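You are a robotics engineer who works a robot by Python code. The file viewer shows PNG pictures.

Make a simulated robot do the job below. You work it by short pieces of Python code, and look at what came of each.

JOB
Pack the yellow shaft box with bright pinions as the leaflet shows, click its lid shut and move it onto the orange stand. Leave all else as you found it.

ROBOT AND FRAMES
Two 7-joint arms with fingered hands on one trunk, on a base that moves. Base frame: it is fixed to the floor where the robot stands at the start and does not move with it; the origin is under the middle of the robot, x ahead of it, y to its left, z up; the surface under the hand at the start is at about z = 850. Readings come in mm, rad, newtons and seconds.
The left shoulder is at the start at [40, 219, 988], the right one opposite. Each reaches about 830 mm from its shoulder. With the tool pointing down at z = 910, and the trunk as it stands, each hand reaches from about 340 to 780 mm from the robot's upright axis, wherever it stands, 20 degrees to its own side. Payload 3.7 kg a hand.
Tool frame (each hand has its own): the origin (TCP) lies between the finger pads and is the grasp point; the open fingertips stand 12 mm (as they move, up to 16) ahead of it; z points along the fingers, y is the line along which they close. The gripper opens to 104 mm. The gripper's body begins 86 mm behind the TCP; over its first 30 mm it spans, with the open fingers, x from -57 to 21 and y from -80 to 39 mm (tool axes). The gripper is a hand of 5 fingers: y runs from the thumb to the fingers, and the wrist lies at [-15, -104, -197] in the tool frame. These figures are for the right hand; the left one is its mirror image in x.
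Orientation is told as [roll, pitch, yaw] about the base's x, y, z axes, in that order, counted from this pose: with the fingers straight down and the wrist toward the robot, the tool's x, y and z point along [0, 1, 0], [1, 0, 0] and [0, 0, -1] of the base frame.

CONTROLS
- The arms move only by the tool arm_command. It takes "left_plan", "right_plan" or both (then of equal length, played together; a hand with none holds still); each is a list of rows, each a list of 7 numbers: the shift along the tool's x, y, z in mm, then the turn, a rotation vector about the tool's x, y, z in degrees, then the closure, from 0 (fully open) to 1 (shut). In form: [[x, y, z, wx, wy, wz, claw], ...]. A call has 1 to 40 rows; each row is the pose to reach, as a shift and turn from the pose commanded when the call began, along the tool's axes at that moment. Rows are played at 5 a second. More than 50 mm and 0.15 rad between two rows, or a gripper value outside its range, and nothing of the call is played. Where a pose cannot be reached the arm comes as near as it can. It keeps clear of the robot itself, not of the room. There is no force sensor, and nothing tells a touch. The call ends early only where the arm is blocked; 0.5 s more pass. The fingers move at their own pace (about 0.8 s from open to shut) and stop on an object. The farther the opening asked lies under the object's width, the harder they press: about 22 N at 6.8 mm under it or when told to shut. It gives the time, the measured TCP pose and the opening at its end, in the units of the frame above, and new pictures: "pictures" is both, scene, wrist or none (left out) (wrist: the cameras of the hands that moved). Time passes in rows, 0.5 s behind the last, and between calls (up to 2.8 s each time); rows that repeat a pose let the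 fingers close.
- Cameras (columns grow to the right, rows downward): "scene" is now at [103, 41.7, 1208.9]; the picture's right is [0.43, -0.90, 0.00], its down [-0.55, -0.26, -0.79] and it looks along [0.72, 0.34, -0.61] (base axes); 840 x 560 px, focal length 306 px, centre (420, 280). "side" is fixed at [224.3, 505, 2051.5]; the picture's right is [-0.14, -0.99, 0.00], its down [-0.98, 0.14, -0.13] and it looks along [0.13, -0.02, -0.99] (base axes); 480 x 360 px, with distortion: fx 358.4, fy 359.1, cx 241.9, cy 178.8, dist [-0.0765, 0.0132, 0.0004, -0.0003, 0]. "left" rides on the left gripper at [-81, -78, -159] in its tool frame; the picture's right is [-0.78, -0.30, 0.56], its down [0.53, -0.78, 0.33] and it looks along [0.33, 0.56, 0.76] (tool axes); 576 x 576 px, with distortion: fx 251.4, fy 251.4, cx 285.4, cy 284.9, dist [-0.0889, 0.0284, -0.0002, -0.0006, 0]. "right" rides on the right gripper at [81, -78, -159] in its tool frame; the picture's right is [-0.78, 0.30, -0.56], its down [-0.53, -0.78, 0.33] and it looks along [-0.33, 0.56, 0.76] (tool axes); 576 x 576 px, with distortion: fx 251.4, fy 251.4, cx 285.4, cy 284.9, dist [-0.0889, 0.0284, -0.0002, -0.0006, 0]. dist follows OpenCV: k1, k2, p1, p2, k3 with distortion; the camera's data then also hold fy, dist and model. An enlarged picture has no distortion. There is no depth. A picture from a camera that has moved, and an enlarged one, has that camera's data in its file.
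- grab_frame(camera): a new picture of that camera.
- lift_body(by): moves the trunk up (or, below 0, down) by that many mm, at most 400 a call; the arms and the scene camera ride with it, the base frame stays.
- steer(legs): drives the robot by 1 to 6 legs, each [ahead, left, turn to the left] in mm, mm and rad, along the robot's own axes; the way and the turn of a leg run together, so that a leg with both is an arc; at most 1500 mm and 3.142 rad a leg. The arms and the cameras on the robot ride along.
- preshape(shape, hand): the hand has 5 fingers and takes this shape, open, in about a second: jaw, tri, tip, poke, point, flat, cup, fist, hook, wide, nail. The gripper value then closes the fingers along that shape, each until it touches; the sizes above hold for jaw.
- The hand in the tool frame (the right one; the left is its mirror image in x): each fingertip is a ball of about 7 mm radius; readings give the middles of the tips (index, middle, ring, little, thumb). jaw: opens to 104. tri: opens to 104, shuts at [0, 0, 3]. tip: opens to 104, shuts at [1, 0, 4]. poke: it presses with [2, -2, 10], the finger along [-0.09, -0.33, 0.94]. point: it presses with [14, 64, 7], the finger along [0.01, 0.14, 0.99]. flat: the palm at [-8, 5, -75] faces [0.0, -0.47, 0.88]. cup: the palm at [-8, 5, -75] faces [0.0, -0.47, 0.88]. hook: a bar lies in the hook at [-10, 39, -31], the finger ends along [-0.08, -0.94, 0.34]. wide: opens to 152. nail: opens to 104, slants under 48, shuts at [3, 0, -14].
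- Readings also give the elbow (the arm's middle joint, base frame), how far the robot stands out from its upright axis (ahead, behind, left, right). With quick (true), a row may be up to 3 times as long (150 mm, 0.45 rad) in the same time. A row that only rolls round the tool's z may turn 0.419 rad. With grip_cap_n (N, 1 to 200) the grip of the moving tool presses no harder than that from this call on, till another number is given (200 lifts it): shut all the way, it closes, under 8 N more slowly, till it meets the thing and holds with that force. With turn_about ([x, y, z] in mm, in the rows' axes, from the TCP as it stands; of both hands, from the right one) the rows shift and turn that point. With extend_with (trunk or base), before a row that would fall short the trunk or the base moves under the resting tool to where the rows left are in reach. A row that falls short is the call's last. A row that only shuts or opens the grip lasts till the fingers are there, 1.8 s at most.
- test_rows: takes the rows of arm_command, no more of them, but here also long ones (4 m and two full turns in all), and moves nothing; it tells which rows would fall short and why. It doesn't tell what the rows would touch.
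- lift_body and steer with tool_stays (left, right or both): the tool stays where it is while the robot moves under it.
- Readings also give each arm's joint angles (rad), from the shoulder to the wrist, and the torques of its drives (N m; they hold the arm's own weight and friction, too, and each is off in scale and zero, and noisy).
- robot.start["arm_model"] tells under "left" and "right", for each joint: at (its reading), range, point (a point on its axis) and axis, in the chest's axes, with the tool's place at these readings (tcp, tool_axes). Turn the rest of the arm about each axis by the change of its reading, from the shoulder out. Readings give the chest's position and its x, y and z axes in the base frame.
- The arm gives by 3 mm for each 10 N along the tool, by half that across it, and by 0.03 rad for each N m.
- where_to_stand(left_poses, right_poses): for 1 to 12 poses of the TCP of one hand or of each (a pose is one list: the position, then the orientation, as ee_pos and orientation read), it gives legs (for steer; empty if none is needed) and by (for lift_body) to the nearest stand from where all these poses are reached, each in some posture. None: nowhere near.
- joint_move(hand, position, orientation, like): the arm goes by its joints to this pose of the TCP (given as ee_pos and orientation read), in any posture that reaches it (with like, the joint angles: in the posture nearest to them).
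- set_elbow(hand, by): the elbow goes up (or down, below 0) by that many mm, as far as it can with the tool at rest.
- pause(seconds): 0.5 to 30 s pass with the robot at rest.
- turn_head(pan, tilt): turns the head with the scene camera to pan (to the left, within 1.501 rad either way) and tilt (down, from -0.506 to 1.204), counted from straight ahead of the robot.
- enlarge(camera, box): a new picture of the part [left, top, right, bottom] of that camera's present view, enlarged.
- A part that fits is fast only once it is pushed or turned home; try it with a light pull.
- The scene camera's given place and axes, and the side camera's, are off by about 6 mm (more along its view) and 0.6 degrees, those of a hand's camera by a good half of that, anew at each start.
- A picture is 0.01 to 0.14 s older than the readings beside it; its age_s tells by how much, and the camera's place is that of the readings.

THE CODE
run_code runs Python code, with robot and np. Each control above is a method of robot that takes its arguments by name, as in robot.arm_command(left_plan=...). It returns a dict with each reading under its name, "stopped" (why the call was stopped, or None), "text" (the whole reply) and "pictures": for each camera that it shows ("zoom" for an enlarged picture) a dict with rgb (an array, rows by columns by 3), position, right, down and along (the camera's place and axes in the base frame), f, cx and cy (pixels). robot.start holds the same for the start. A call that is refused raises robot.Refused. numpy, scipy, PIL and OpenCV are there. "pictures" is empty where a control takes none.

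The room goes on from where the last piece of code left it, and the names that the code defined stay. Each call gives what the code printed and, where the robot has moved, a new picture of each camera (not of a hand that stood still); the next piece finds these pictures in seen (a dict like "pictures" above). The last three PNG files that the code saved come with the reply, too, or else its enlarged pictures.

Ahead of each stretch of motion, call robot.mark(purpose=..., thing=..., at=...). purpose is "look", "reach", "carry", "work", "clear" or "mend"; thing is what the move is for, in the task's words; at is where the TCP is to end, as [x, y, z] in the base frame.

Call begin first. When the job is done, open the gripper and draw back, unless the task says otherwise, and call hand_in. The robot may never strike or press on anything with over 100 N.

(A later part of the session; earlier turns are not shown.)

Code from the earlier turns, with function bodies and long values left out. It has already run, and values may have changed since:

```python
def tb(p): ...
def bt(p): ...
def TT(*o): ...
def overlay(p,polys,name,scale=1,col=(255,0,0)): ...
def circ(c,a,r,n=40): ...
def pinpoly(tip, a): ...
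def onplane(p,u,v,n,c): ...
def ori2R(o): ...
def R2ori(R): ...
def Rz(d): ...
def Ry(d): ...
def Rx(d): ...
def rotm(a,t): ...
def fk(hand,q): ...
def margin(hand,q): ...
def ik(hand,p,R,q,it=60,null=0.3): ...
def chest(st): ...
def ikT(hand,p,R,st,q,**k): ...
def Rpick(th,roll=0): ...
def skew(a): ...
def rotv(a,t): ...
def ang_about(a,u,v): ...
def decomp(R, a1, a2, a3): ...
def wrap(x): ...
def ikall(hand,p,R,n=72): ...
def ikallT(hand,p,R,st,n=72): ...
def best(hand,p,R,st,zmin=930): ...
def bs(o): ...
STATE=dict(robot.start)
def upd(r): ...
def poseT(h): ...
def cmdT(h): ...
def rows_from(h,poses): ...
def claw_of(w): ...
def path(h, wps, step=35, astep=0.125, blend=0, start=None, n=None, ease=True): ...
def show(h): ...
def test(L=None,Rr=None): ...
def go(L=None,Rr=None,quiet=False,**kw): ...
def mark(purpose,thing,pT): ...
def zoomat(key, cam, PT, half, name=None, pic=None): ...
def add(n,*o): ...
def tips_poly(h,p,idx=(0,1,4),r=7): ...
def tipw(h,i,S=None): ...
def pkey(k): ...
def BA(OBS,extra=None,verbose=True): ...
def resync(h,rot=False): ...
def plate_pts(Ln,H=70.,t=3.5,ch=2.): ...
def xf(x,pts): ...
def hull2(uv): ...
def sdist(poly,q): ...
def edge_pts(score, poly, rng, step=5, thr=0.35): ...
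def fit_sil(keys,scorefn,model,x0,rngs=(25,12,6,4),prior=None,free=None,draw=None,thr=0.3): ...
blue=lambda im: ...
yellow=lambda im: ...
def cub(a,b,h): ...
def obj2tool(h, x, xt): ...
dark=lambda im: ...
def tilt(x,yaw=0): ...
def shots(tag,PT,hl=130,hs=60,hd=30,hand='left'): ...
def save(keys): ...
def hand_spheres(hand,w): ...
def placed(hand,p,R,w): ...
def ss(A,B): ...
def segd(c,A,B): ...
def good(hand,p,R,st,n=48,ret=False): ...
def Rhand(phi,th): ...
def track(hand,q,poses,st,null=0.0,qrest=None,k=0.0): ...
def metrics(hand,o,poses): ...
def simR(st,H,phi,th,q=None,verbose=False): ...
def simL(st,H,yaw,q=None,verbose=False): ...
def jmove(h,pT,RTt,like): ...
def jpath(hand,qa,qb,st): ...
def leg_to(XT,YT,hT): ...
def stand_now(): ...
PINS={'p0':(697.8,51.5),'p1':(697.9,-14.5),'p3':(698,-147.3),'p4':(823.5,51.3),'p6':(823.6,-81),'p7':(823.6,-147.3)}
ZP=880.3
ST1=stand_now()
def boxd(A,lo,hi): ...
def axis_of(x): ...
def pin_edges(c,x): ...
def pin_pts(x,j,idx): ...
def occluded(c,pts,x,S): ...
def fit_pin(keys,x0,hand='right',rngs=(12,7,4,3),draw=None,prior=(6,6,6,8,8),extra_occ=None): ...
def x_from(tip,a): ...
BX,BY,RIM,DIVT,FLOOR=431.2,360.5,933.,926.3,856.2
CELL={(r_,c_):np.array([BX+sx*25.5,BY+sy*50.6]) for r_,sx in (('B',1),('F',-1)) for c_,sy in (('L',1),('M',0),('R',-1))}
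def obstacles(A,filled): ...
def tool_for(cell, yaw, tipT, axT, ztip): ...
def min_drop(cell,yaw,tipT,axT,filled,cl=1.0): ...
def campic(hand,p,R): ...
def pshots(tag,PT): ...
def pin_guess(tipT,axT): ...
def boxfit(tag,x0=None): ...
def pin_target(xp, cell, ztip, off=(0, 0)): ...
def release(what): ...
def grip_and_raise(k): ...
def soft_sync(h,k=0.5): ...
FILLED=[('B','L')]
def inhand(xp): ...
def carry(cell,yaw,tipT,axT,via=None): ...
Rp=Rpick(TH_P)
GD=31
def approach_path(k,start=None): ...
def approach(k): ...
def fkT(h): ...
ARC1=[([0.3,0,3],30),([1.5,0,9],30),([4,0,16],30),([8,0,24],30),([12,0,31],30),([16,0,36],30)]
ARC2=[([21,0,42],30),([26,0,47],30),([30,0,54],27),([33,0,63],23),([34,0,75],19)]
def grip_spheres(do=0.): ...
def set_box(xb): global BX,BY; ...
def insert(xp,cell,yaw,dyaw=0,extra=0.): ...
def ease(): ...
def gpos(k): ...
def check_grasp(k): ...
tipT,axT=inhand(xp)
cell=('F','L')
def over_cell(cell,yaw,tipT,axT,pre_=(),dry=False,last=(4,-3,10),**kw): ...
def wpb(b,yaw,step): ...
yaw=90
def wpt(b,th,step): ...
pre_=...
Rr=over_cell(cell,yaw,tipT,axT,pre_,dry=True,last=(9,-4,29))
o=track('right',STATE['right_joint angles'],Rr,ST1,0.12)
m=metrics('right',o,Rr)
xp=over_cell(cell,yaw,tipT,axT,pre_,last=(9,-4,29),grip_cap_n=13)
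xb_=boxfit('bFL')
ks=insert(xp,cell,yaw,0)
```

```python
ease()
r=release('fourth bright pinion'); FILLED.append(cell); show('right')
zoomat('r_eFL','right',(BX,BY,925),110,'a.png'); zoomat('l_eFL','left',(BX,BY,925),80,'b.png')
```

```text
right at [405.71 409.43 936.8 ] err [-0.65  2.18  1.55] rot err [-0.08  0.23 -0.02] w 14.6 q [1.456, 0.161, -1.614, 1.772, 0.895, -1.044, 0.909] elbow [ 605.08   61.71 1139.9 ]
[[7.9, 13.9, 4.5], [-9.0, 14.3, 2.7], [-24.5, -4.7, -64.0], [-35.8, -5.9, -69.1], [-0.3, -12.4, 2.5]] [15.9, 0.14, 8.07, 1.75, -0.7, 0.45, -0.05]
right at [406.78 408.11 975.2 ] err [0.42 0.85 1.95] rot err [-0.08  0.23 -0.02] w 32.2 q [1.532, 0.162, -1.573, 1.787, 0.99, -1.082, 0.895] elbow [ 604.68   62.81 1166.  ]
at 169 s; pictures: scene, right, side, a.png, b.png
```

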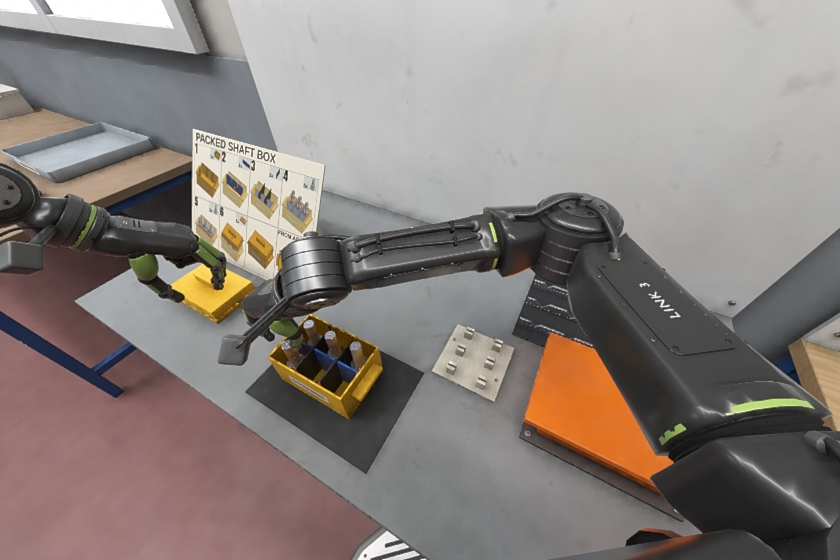

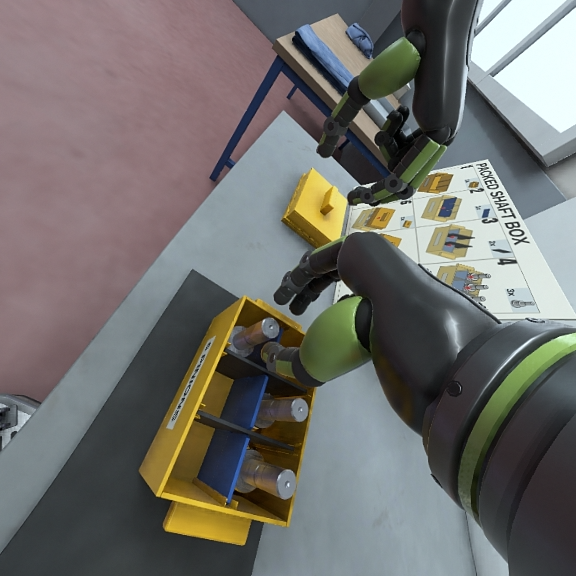

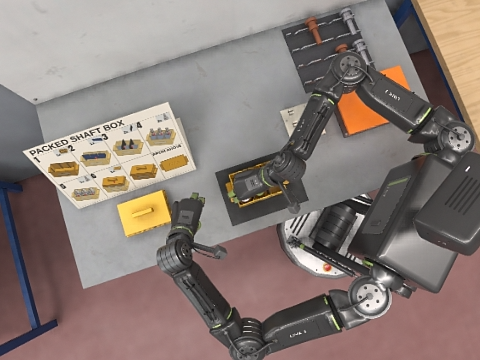

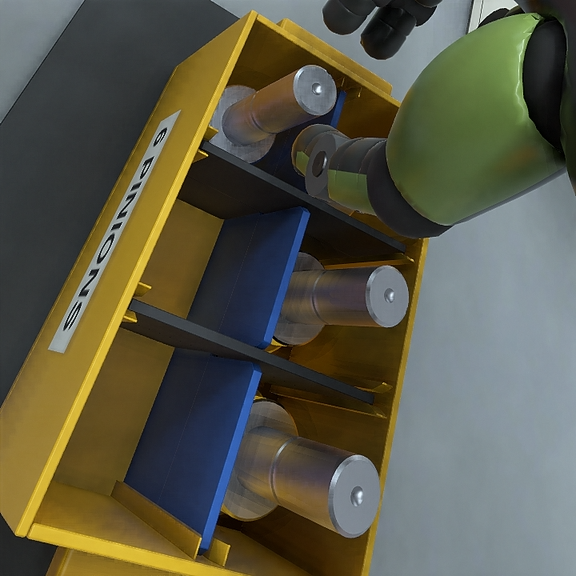

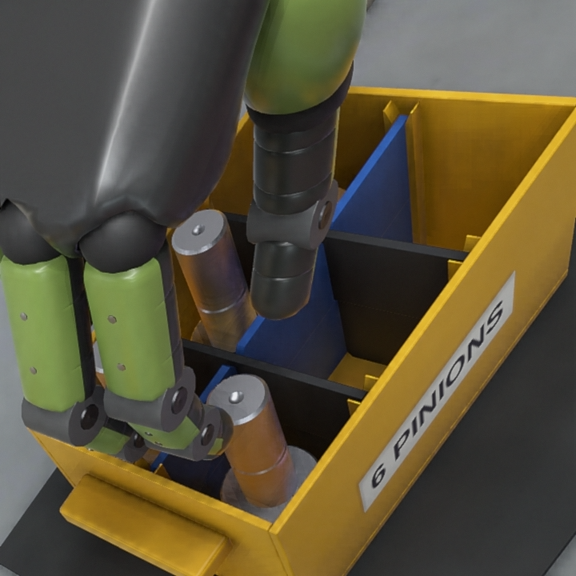

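```python
def gpos(k): return np.array([PINS[k][0]+GD,PINS[k][1],ZP+0.5])
k='p7'; g=gpos(k)
r=approach(k); check_grasp(k)
```

```text
rows 27 [  0.49  24.22 258.21   0.     0.49   0.17] stand 38.9
right at [ 853.79 -145.87  880.3 ] err [-0.81  1.43 -0.5 ] rot err [0.11 0.38 0.16] w 31.3 q [1.384, 1.707, -1.792, 1.571, 2.278, -0.504, -1.686] elbow [ 527.78 -378.2  1178.7 ]
[[8.6, 21.6, 4.0], [-9.3, 22.5, 3.4], [-25.3, -7.0, -55.6], [-36.0, -8.9, -61.0], [0.7, -21.9, 2.7]]
fk [ 854.45 -148.47  880.49]
at 175 s; pictures: scene, right, side, a.png, b.png, c.png
```

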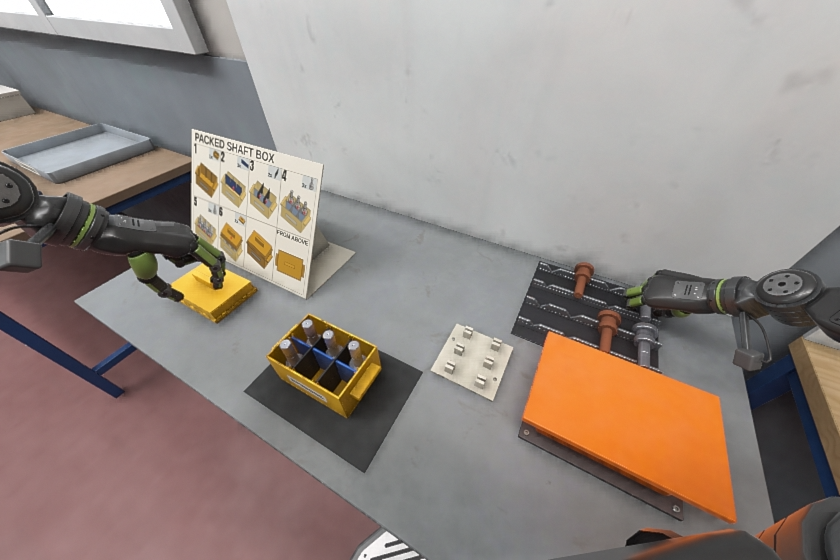

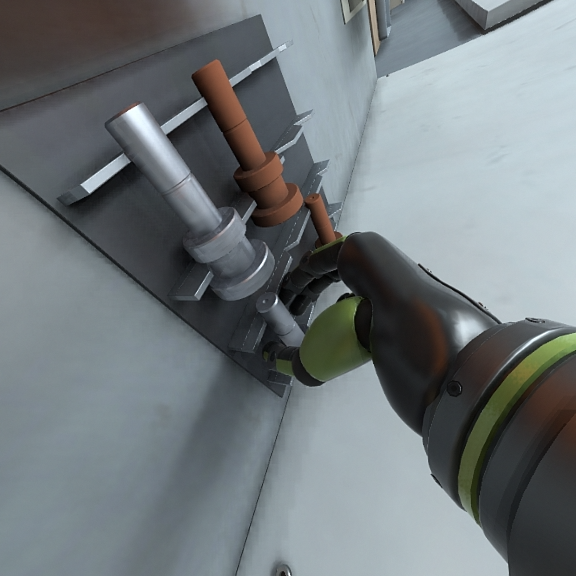

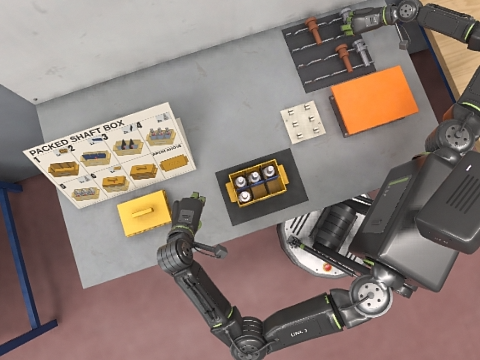

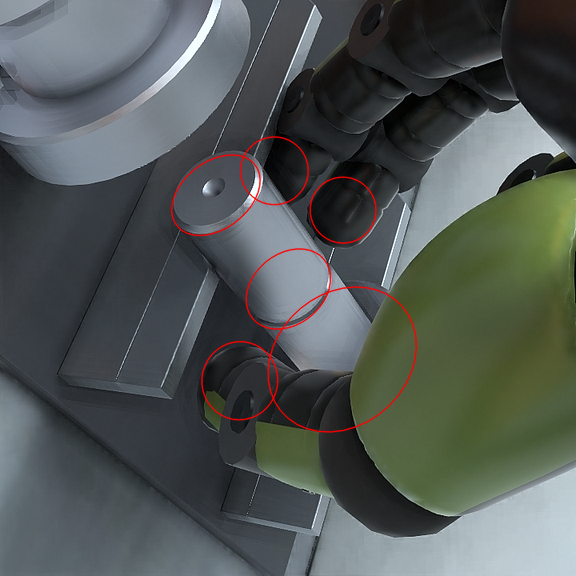

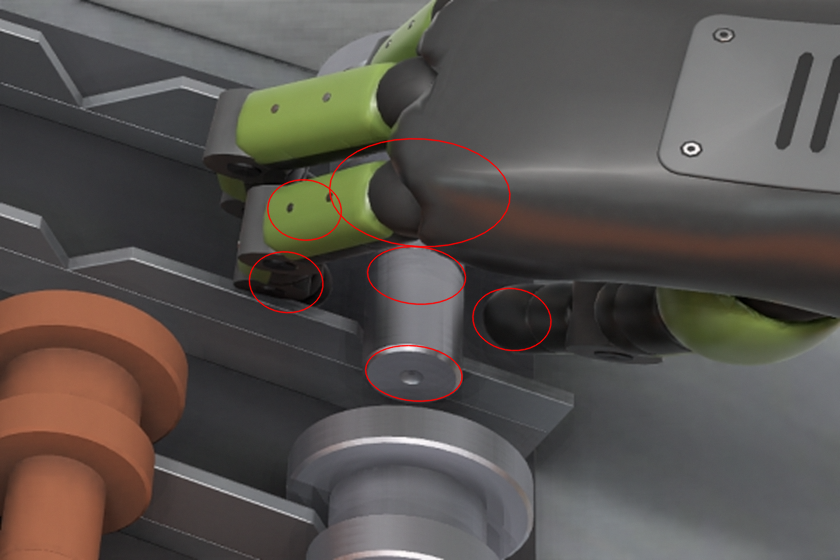

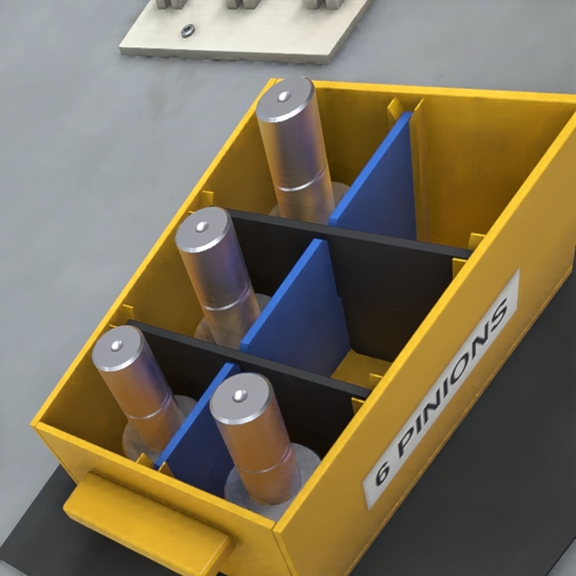

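```python
g=g+np.array([0,0,0.2])
r=go(Rr=[(g,Rp,claw_of(22)),(g,Rp,1.0)],grip_cap_n=16); print(r['right_fingertips'],r['right_grip_width'])
cell=('F','M'); mark('carry','fifth bright pinion',np.r_[CELL[cell],940])
r=go(Rr=[(g+np.array(d),Rpick(th),1) for d,th in ARC1]); T_=np.array(r['right_fingertips']); print(T_,r['right_grip_width'])
if 10<T_[0,1]<16 and 10<T_[1,1]<16 and abs(T_[0,1]-T_[1,1])<4:
    r=go(Rr=[(g+np.array(d),Rpick(th),1) for d,th in ARC2]); print(r['right_fingertips'],r['right_grip_width'])
p,R=poseT('right')
zoomat('r_b7','right',p+[0,0,-10],100); zoomat('sc_b7','scene',p+[0,0,-15],35)
xp=fit_pin(['r_b7','sc_b7'],pin_guess(np.array([2,3.8,-28]),np.array([0.0,0.06,-1])),rngs=(25,15,8,4,3),draw=['a.png','b.png'])
```

```text
right at [ 853.83 -147.81  881.1 ] err [-0.77 -0.51  0.1 ] rot err [-0.    0.21  0.16] w 21.2 q [1.384, 1.707, -1.792, 1.571, 2.278, -0.504, -1.686] elbow [ 527.78 -378.2  1178.7 ]
[[8.2, 13.9, 2.8], [-8.9, 15.0, 2.2], [-25.4, -6.3, -64.5], [-36.0, -7.1, -68.4], [0.5, -13.7, 0.9]] 21.2
right at [ 870.71 -147.36  916.4 ] err [ 0.11 -0.06 -0.6 ] rot err [0.11 0.44 0.16] w 14.6 q [1.4, 1.703, -1.686, 1.534, 2.194, -0.623, -1.592] elbow [ 530.46 -377.49 1177.1 ]
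[[  7.7  14.2   3.2]
 [ -8.9  13.1   2.5]
 [-24.7  -4.3 -66. ]
 [-36.9  -5.6 -69.6]
 [ -0.1 -11.8   1.2]] 14.6
right at [ 888.05 -145.58  955.8 ] err [-0.55  1.72 -0.2 ] rot err [ 0.29  0.09 -0.3 ] w 13.3 q [1.457, 1.583, -1.552, 1.297, 2.162, -0.986, -1.461] elbow [ 561.21 -352.4  1176.5 ]
[[8.6, 15.2, 5.0], [-8.7, 7.8, 2.2], [-24.7, -4.3, -66.0], [-36.9, -5.6, -69.6], [-0.1, -11.3, 0.3]] 13.3
pin tip [ 875.   -142.03  978.59] tilt [ -3.66 -18.23] base [ 905.33 -148.13  886.66] n 255 med 0.72 | tool: tip [  4.98   3.59 -25.78] axis [-0.01  0.07 -1.  ]
at 180 s; pictures: scene, right, side, a.png, b.png
```

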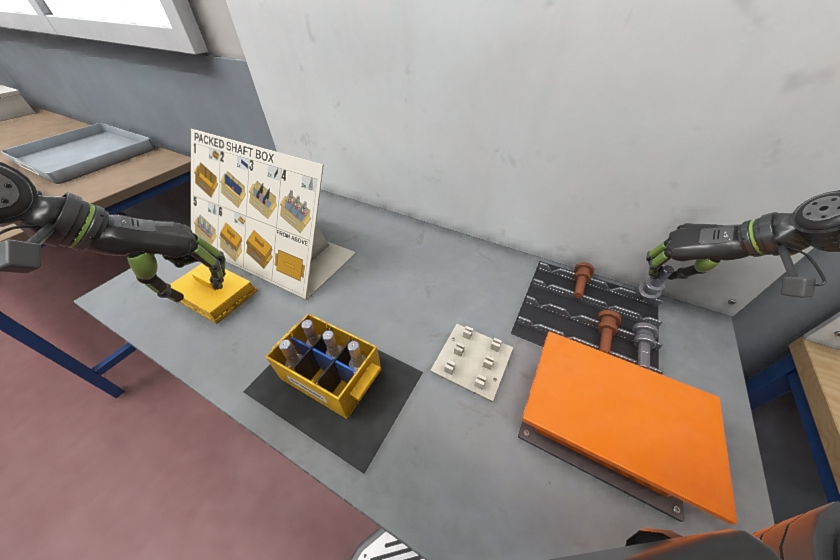

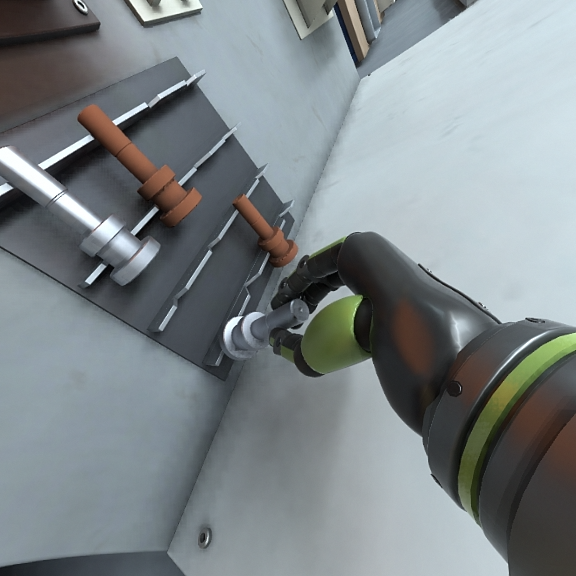

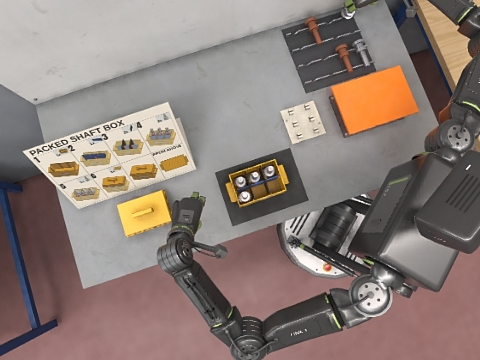

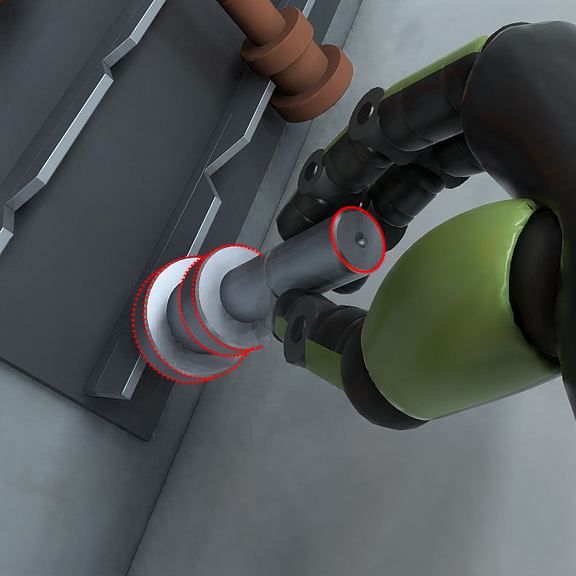

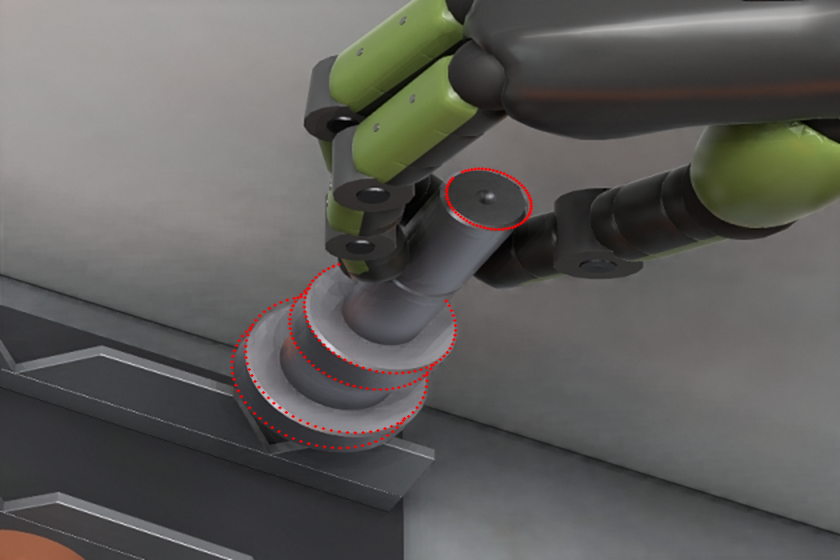

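```python
tipT,axT=inhand(xp); t2=np.array([2.5,4,-21])
for yaw in range(45,151,15):
    p_,R_=tool_for(cell,yaw,t2,axT,FLOOR+97+10)
    print(yaw,min_drop(cell,yaw,t2,axT,FILLED),round(good('right',p_,R_,ST1),2))
```

```text
45 1.0 0.14
60 3.0 0.3
75 3.0 0.45
90 2.0 0.55
105 1.0 0.61
120 0.0 0.65
135 5.0 0.6
150 10.0 0.48
at 180 s; pictures: none, as the robot has not moved
```

```python
yaw=90; tipT=np.array([3.5,3.8,-22.5])
pre_=[wpt((897,-138,912),13,14),wpt((878,-70,920),8,24),wpt((845,15,922),4,32),wpb((720,185,926),90,38),wpb((560,305,950),90,38),wpb((490,336,968),90,30)]
Rr=over_cell(cell,yaw,tipT,axT,pre_,dry=True,last=(9,-3,28))
o=track('right',STATE['right_joint angles'],Rr,ST1,0.12); m=metrics('right',o,Rr)
assert m[1]>-3
xp=over_cell(cell,yaw,tipT,axT,pre_,last=(9,-3,28),grip_cap_n=13)
xb_=boxfit('bFM',xb_); print(xb_)
```

```text
[ 907. -148.  888.] [ 902. -143.  899.] [ 897. -135.  910.] [ 891. -115.  915.] [884. -92. 917.] [876. -67. 920.] [865. -38. 921.] [854.  -7. 921.] [838.  24. 922.] [816.  55. 923.] [792.  87. 924.] [769. 118. 924.] [746. 150. 925.] [722. 180. 926.] [693. 205. 930.] [663. 228. 935.] [633. 250. 939.] [603. 273. 944.] [573. 295. 948.] [544. 312. 954.] [518. 324. 961.] [492. 335. 967.] [468. 342. 968.] [445. 349. 968.] [423. 355. 967.] [413. 358. 961.] [410. 359. 952.] [407. 360. 943.] [406. 361. 940.] 29 [  0.54  -0.6  266.24   0.     0.91   0.15]
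29 [  0.54  -0.6  266.24   0.     0.91   0.15]
right at [ 409.57  359.22 1015.1 ] err [-0.04  0.95  0.76] rot err [ 0.18 -0.17 -0.22] w 8.8 q [1.728, 0.283, -1.634, 1.988, 1.1, -1.058, 1.011] elbow [ 622.06   24.78 1223.8 ]
[[8.8, 15.3, 4.6], [-8.7, 8.9, 3.5], [-24.7, -4.3, -66.0], [-36.9, -5.6, -69.6], [1.8, -10.7, 3.3]]
pin tip [ 405.27  362.61 1037.08] tilt [-0.59  0.2 ] base [404.94 361.61 940.09] n 457 med 0.74 | tool: tip [  4.01   4.89 -21.75] axis [-0.02  0.08 -1.  ]
fit [431.06 360.03 932.91   0.     0.    -0.08 104.13 155.52  80.05] n [141, 230, 233] med [0.31, 0.38, 0.67]
[431.06 360.03 932.91   0.     0.    -0.08 104.13 155.52  80.05]
at 186 s; pictures: scene, right, side, a.png, b.png, c.png
```

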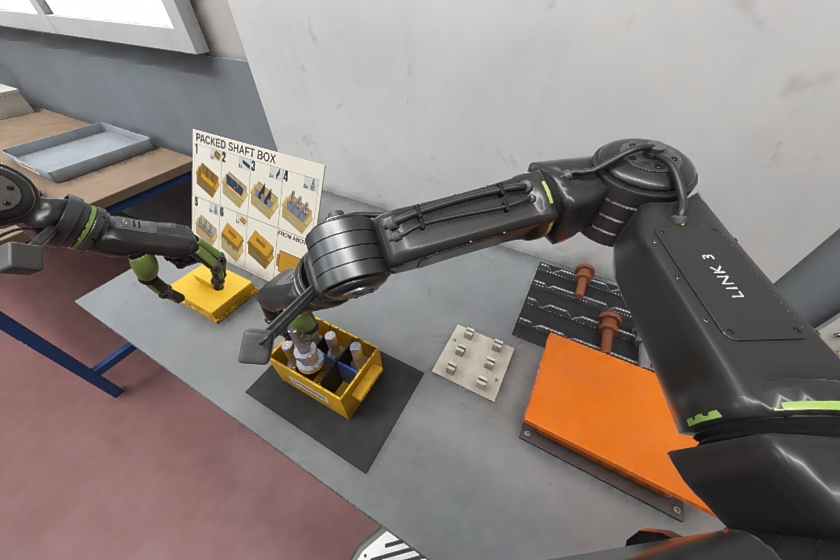

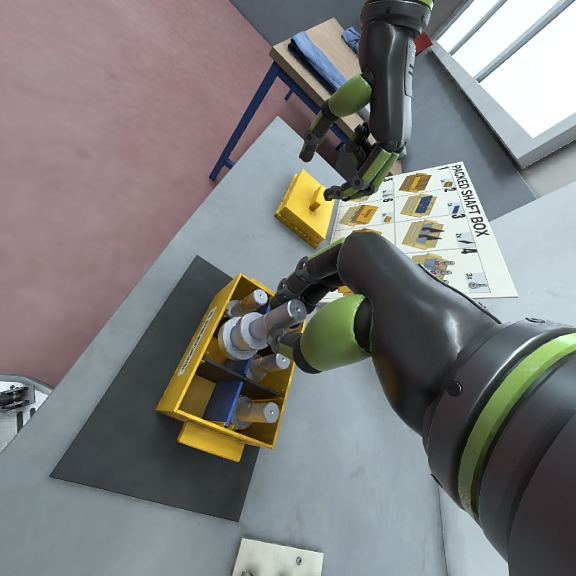

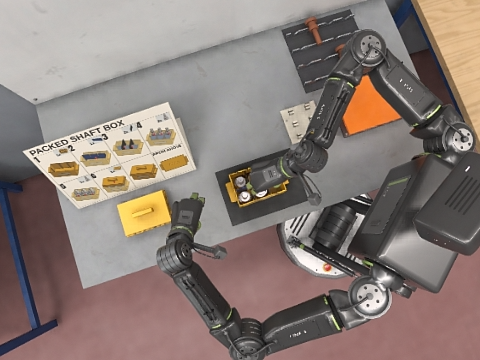

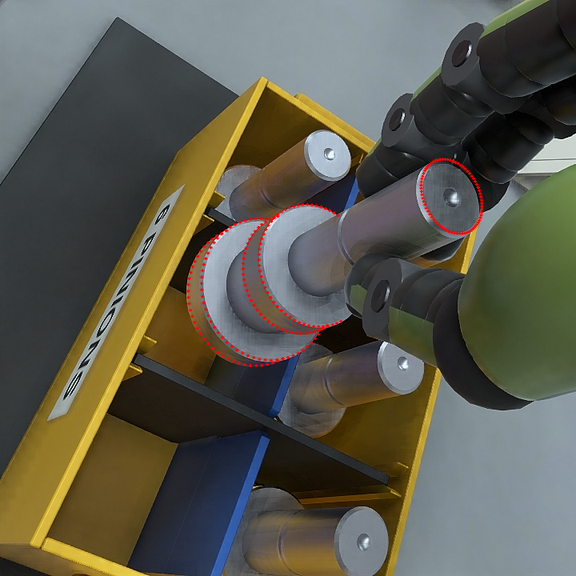

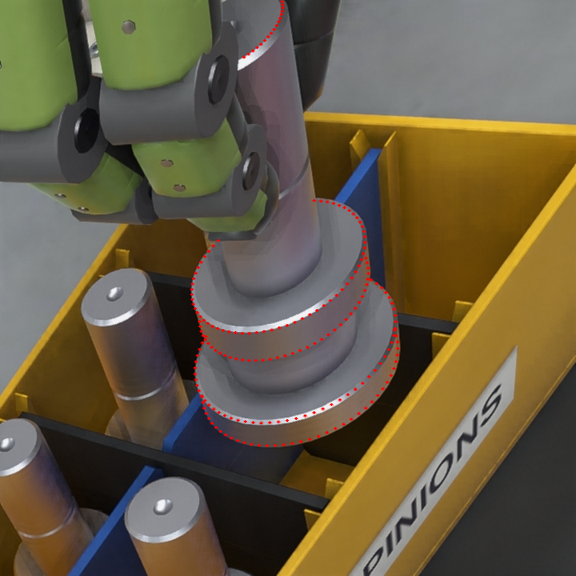

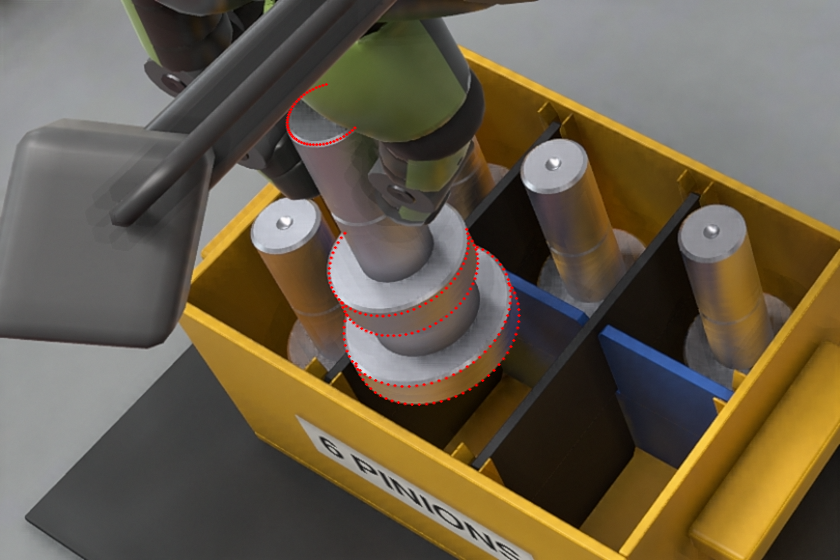

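```python
set_box(xb_); print(CELL[cell])
ks=insert(xp,cell,yaw,0,extra=1.5)
xq=fit_pin(ks,pin_guess(np.array([4,4.5,-21]),np.array([-0.01,0.07,-1])),rngs=(12,6,3),draw=['a.png','b.png','c.png'],extra_occ=lambda c,pts:pts[:,2]<936)
```

```text
[405.56 360.07]
slide 8.5 [  4.43   5.58 -21.83]
right at [409.43 356.9  940.7 ] err [-0.55  0.95  0.97] rot err [-0.19  0.2  -0.21] w 9.4 q [1.59, 0.279, -1.749, 1.991, 0.874, -0.991, 1.093] elbow [ 625.79   26.71 1178.7 ]
[[8.8, 15.3, 4.6], [-8.7, 8.9, 3.5], [-24.7, -4.3, -66.0], [-36.9, -5.6, -69.6], [1.8, -10.7, 3.3]] [14.81, 0.01, 8.52, 0.34, -0.95, 0.45, 0.07] fk [411.18 355.89 941.99]
pin tip [404.62 360.24 962.27] tilt [ 0.66 -4.24] base [411.79 361.36 865.54] n 39 med 0.31 | tool: tip [  4.59   4.89 -21.32] axis [ 0.06  0.06 -1.  ]
at 189 s; pictures: scene, right, side, a.png, b.png, c.png
```

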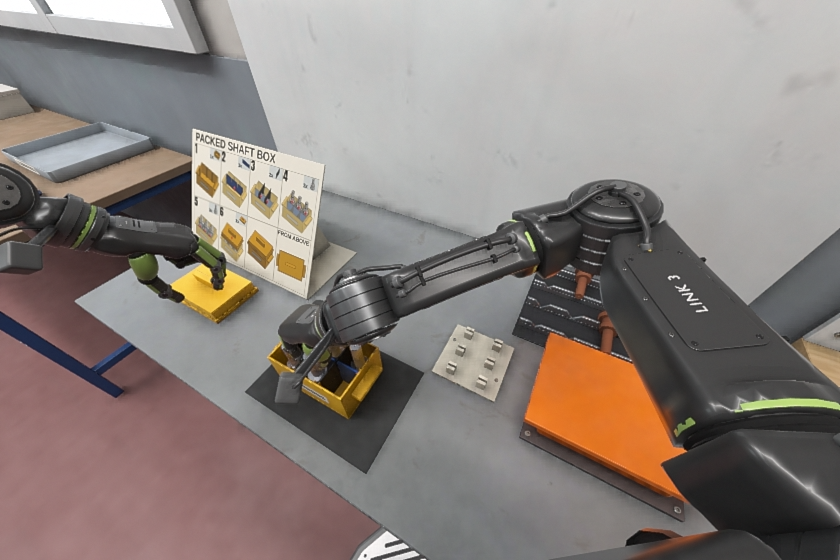

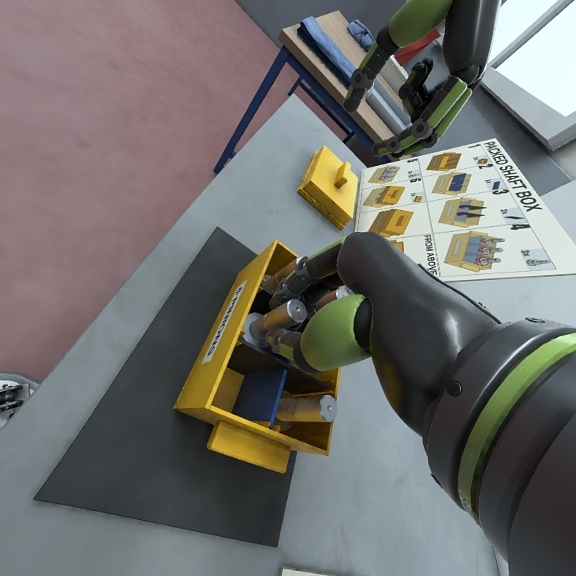

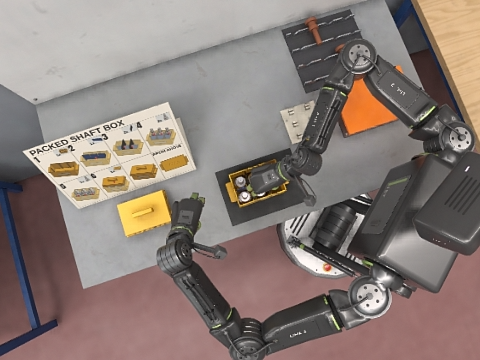

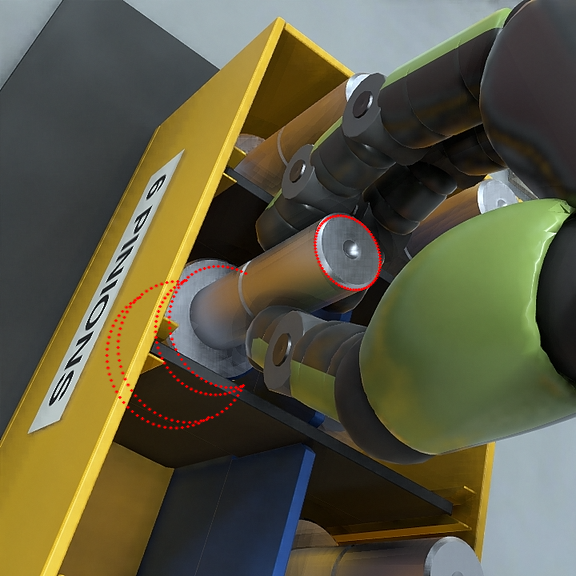

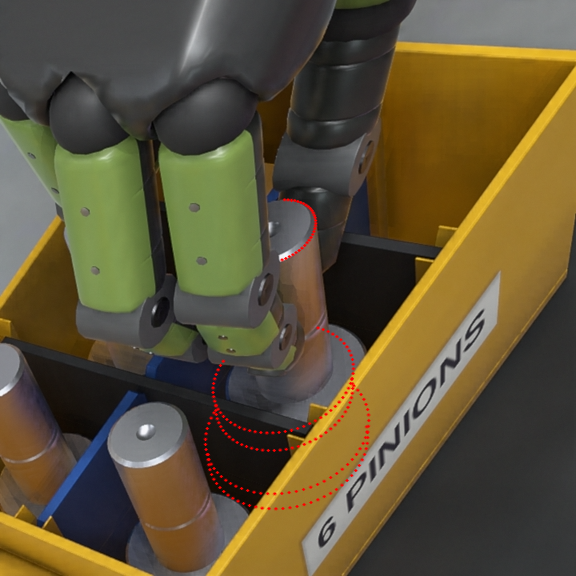

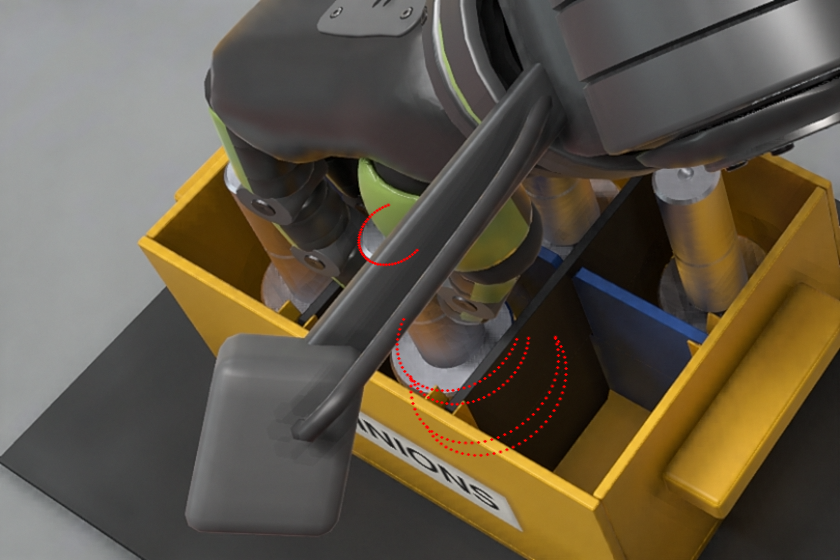

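```python
ease()
r=release('fifth bright pinion'); FILLED.append(cell); show('right')
zoomat('r_eFM','right',(BX,BY,925),110,'a.png'); zoomat('l_eFM','left',(BX,BY,925),80,'b.png')
k='p3'; g=gpos(k)
Rr=approach_path(k)
o=track('right',STATE['right_joint angles'],Rr,ST1,0.12); m=metrics('right',o,Rr)
print(m,[round(boxd(placed('right',a[0],a[1],31),[480,-221,850],[649.5,28.5,939.5])) for a in Rr])
print([round(boxd(np.array([[*(oo[2][3]*(1-t)+oo[2][5]*t),55] for t in np.linspace(0,1,6)]),[480,-221,850],[649.5,28.5,939.5])) for oo in o])
print([oo[0].round(2) for oo in o[-6:]])
```

```text
right at [408.82 356.92 941.4 ] err [-1.16  0.97  1.67] rot err [-0.19  0.2  -0.21] w 12.4 q [1.59, 0.279, -1.747, 1.991, 0.874, -0.993, 1.093] elbow [ 622.61   28.74 1180.7 ]
[[8.7, 14.2, 3.8], [-8.9, 11.9, 4.1], [-24.9, -5.1, -65.0], [-36.9, -5.6, -69.6], [2.2, -13.2, 3.4]] [15.02, 0.11, 7.69, 0.52, -0.79, 0.44, -0.03]
right at [408.97 357.7  979.  ] err [-1.01  1.75  1.27] rot err [ 0.15 -0.2  -0.24] w 30.3 q [1.658, 0.286, -1.689, 2.007, 0.974, -1.03, 1.059] elbow [ 623.28   24.75 1201.5 ]
[  0.27  25.8  243.47   0.     0.45   0.2 ] [269, 267, 244, 219, 196, 173, 151, 131, 109, 91, 75, 65, 61, 63, 66, 68, 66, 55, 41, 30, 21, 17, 16, 16]
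[207, 214, 214, 213, 209, 207, 204, 203, 201, 199, 196, 189, 183, 177, 172, 166, 153, 132, 109, 91, 78, 70, 69, 69]
[array([ 1.69,  2.11, -1.92,  2.13,  1.69, -0.63, -1.18]), array([ 1.67,  2.1 , -1.98,  2.11,  1.68, -0.56, -1.21]), array([ 1.66,  2.08, -2.01,  2.1 ,  1.68, -0.51, -1.22]), array([ 1.64,  2.07, -2.03,  2.09,  1.69, -0.47, -1.24]), array([ 1.62,  2.06, -2.03,  2.08,  1.7 , -0.46, -1.24]), array([ 1.6 ,  2.06, -2.02,  2.08,  1.7 , -0.45, -1.25])]
at 191 s; pictures: scene, right, side, a.png, b.png
```

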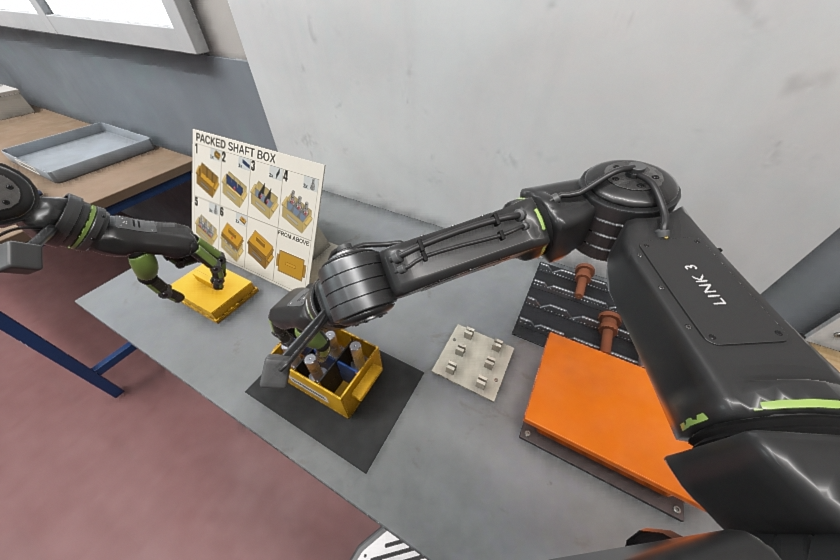

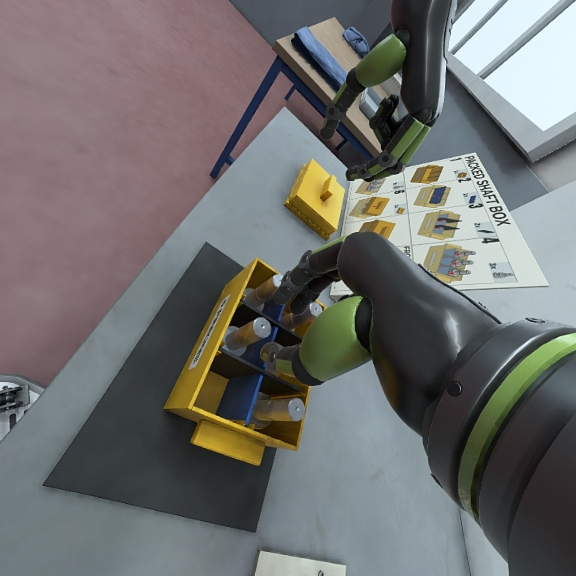

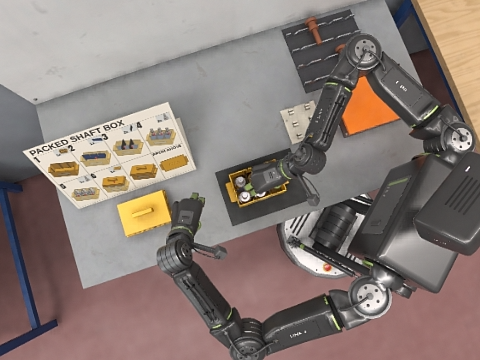

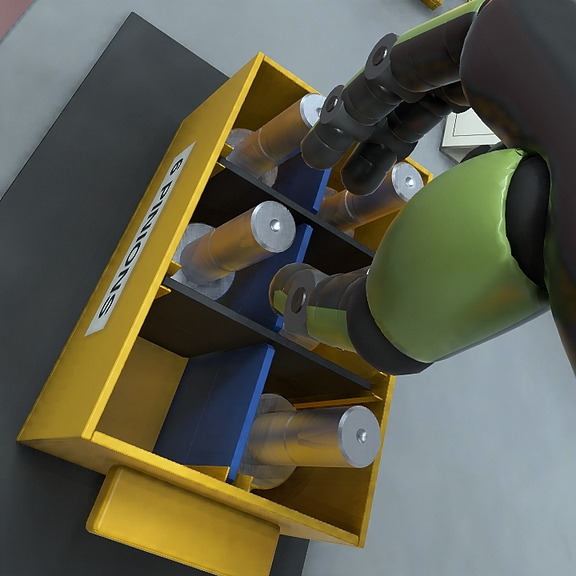

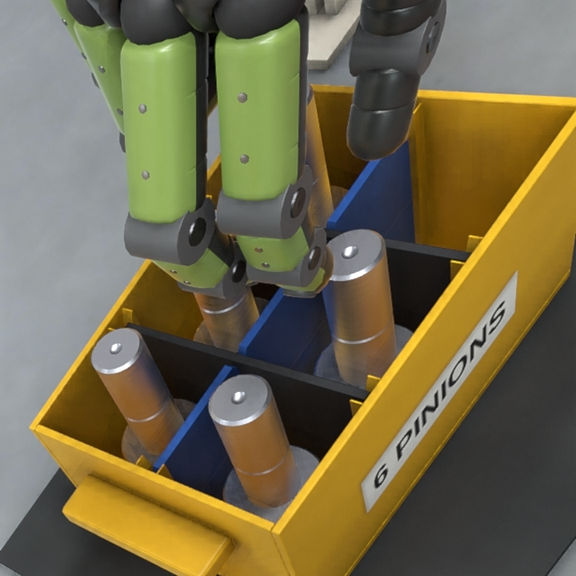

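```python
r=approach(k); check_grasp(k)
```

```text
rows 24 [  0.27  25.8  243.47   0.     0.45   0.2 ] stand 15.9
right at [ 729.08 -146.41  881.4 ] err [0.08 0.89 0.6 ] rot err [ 0.17 -0.19  0.15] w 29.2 q [1.857, 2.124, -2.121, 2.072, 1.628, -0.616, -1.234] elbow [ 415.31 -425.56 1122.9 ]
[[10.0, 21.6, 4.8], [-9.3, 22.2, 3.8], [-24.1, -6.6, -55.1], [-35.8, -9.4, -61.9], [-0.1, -23.3, 3.3]]
fk [ 728.38 -147.72  882.19]
at 197 s; pictures: scene, right, side, a.png, b.png, c.png
```

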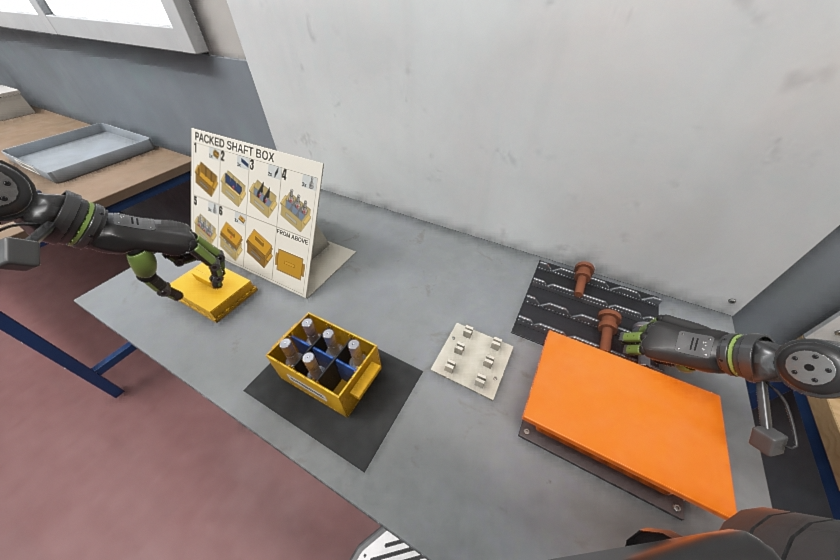

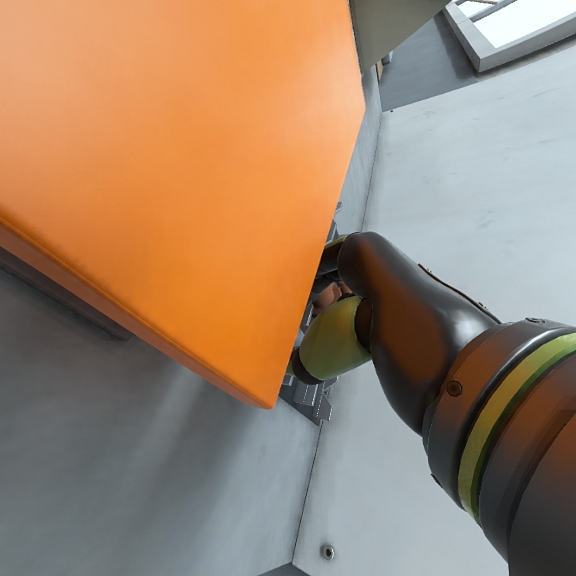

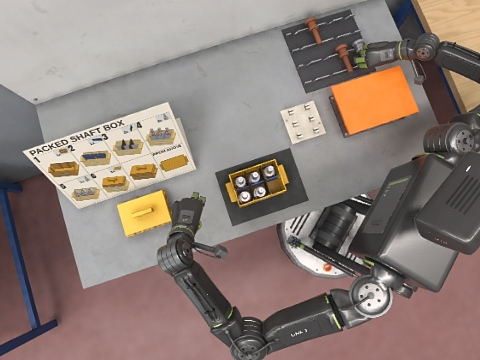

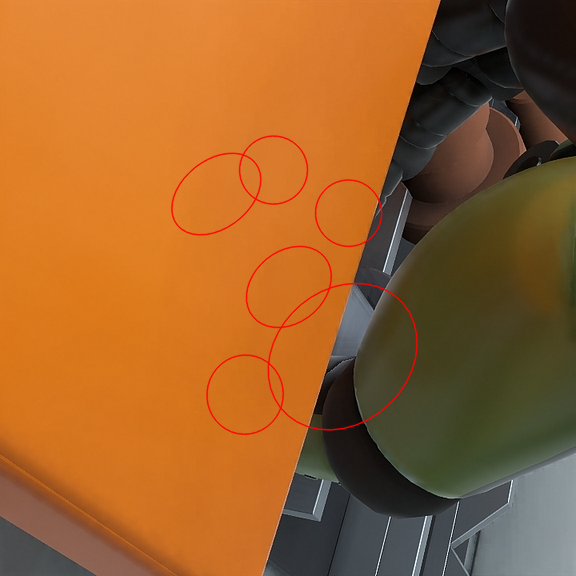

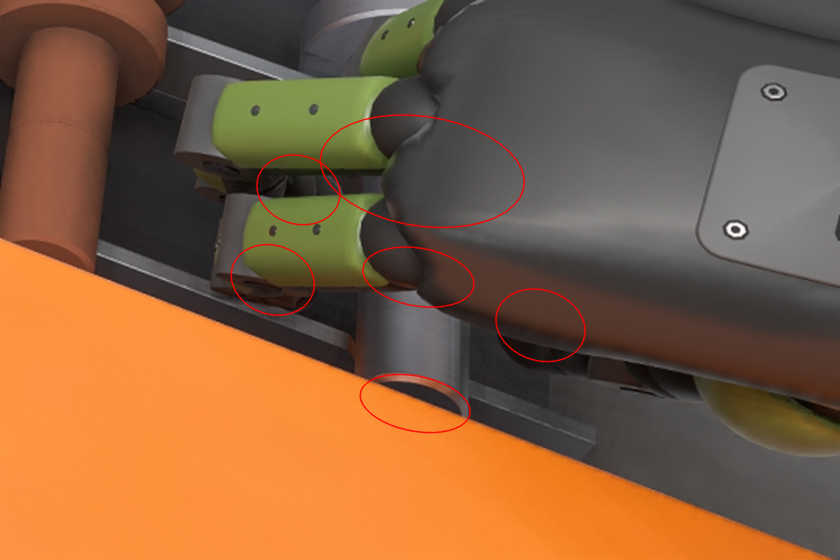

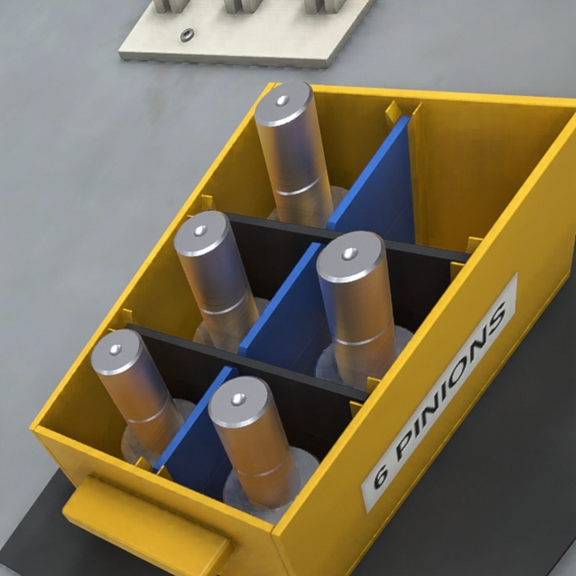

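```python
g=g+np.array([0,0,-0.7])
r=go(Rr=[(g,Rp,claw_of(22)),(g,Rp,1.0)],grip_cap_n=16); print(r['right_fingertips'],r['right_grip_width'],fkT('right')[0])
cell=('F','R'); mark('carry','sixth bright pinion',np.r_[CELL[cell],940])
r=go(Rr=[(g+np.array(d),Rpick(th),1) for d,th in ARC1]); T_=np.array(r['right_fingertips']); print(T_,r['right_grip_width'])
if 10<T_[0,1]<16 and 10<T_[1,1]<16 and abs(T_[0,1]-T_[1,1])<4:
    r=go(Rr=[(g+np.array(d),Rpick(th),1) for d,th in ARC2]); print(r['right_fingertips'],r['right_grip_width'])
p,R=poseT('right')
zoomat('r_b3','right',p+[0,0,-10],100); zoomat('sc_b3','scene',p+[0,0,-15],35)
xp=fit_pin(['r_b3','sc_b3'],pin_guess(np.array([2,3.8,-28]),np.array([0.0,0.06,-1])),rngs=(25,15,8,4,3),draw=['a.png','b.png'])
```

```text
right at [ 728.4  -146.79  880.3 ] err [-0.6   0.51  0.2 ] rot err [ 0.17 -0.19  0.15] w 17.9 q [1.855, 2.126, -2.122, 2.072, 1.628, -0.614, -1.237] elbow [ 411.56 -424.44 1121.3 ]
[[8.2, 12.4, 2.8], [-9.6, 15.1, 3.3], [-24.5, -5.8, -62.7], [-35.9, -7.1, -68.9], [0.7, -13.2, 2.4]] 17.9 [ 727.97 -148.76  881.3 ]
right at [ 745.44 -147.09  914.5 ] err [ 0.44  0.21 -1.6 ] rot err [-0.    0.03  0.04] w 16.4 q [1.848, 2.096, -1.997, 2.051, 1.684, -0.712, -1.215] elbow [ 420.36 -422.04 1126.  ]
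[[  8.6  12.8   3.6]
 [ -8.8  13.9   2.9]
 [-25.1  -4.1 -64.4]
 [-37.1  -5.5 -70. ]
 [  0.7 -12.    0.4]] 16.4
right at [ 762.75 -146.01  954.3 ] err [-0.25  1.29 -0.8 ] rot err [ 0.29 -0.02 -0.02] w 15.9 q [1.855, 1.953, -1.838, 1.881, 1.874, -0.99, -1.155] elbow [ 463.87 -412.22 1142.9 ]
[[8.6, 12.8, 3.6], [-9.2, 12.6, 2.8], [-25.1, -4.1, -64.4], [-37.1, -5.5, -70.0], [1.8, -10.5, 1.7]] 15.9
pin tip [ 753.94 -141.93  980.89] tilt [ -2.86 -18.95] base [ 785.43 -146.68  889.27] n 264 med 0.66 | tool: tip [ -0.33   4.22 -27.99] axis [-0.    0.05 -1.  ]
at 201 s; pictures: scene, right, side, a.png, b.png
```

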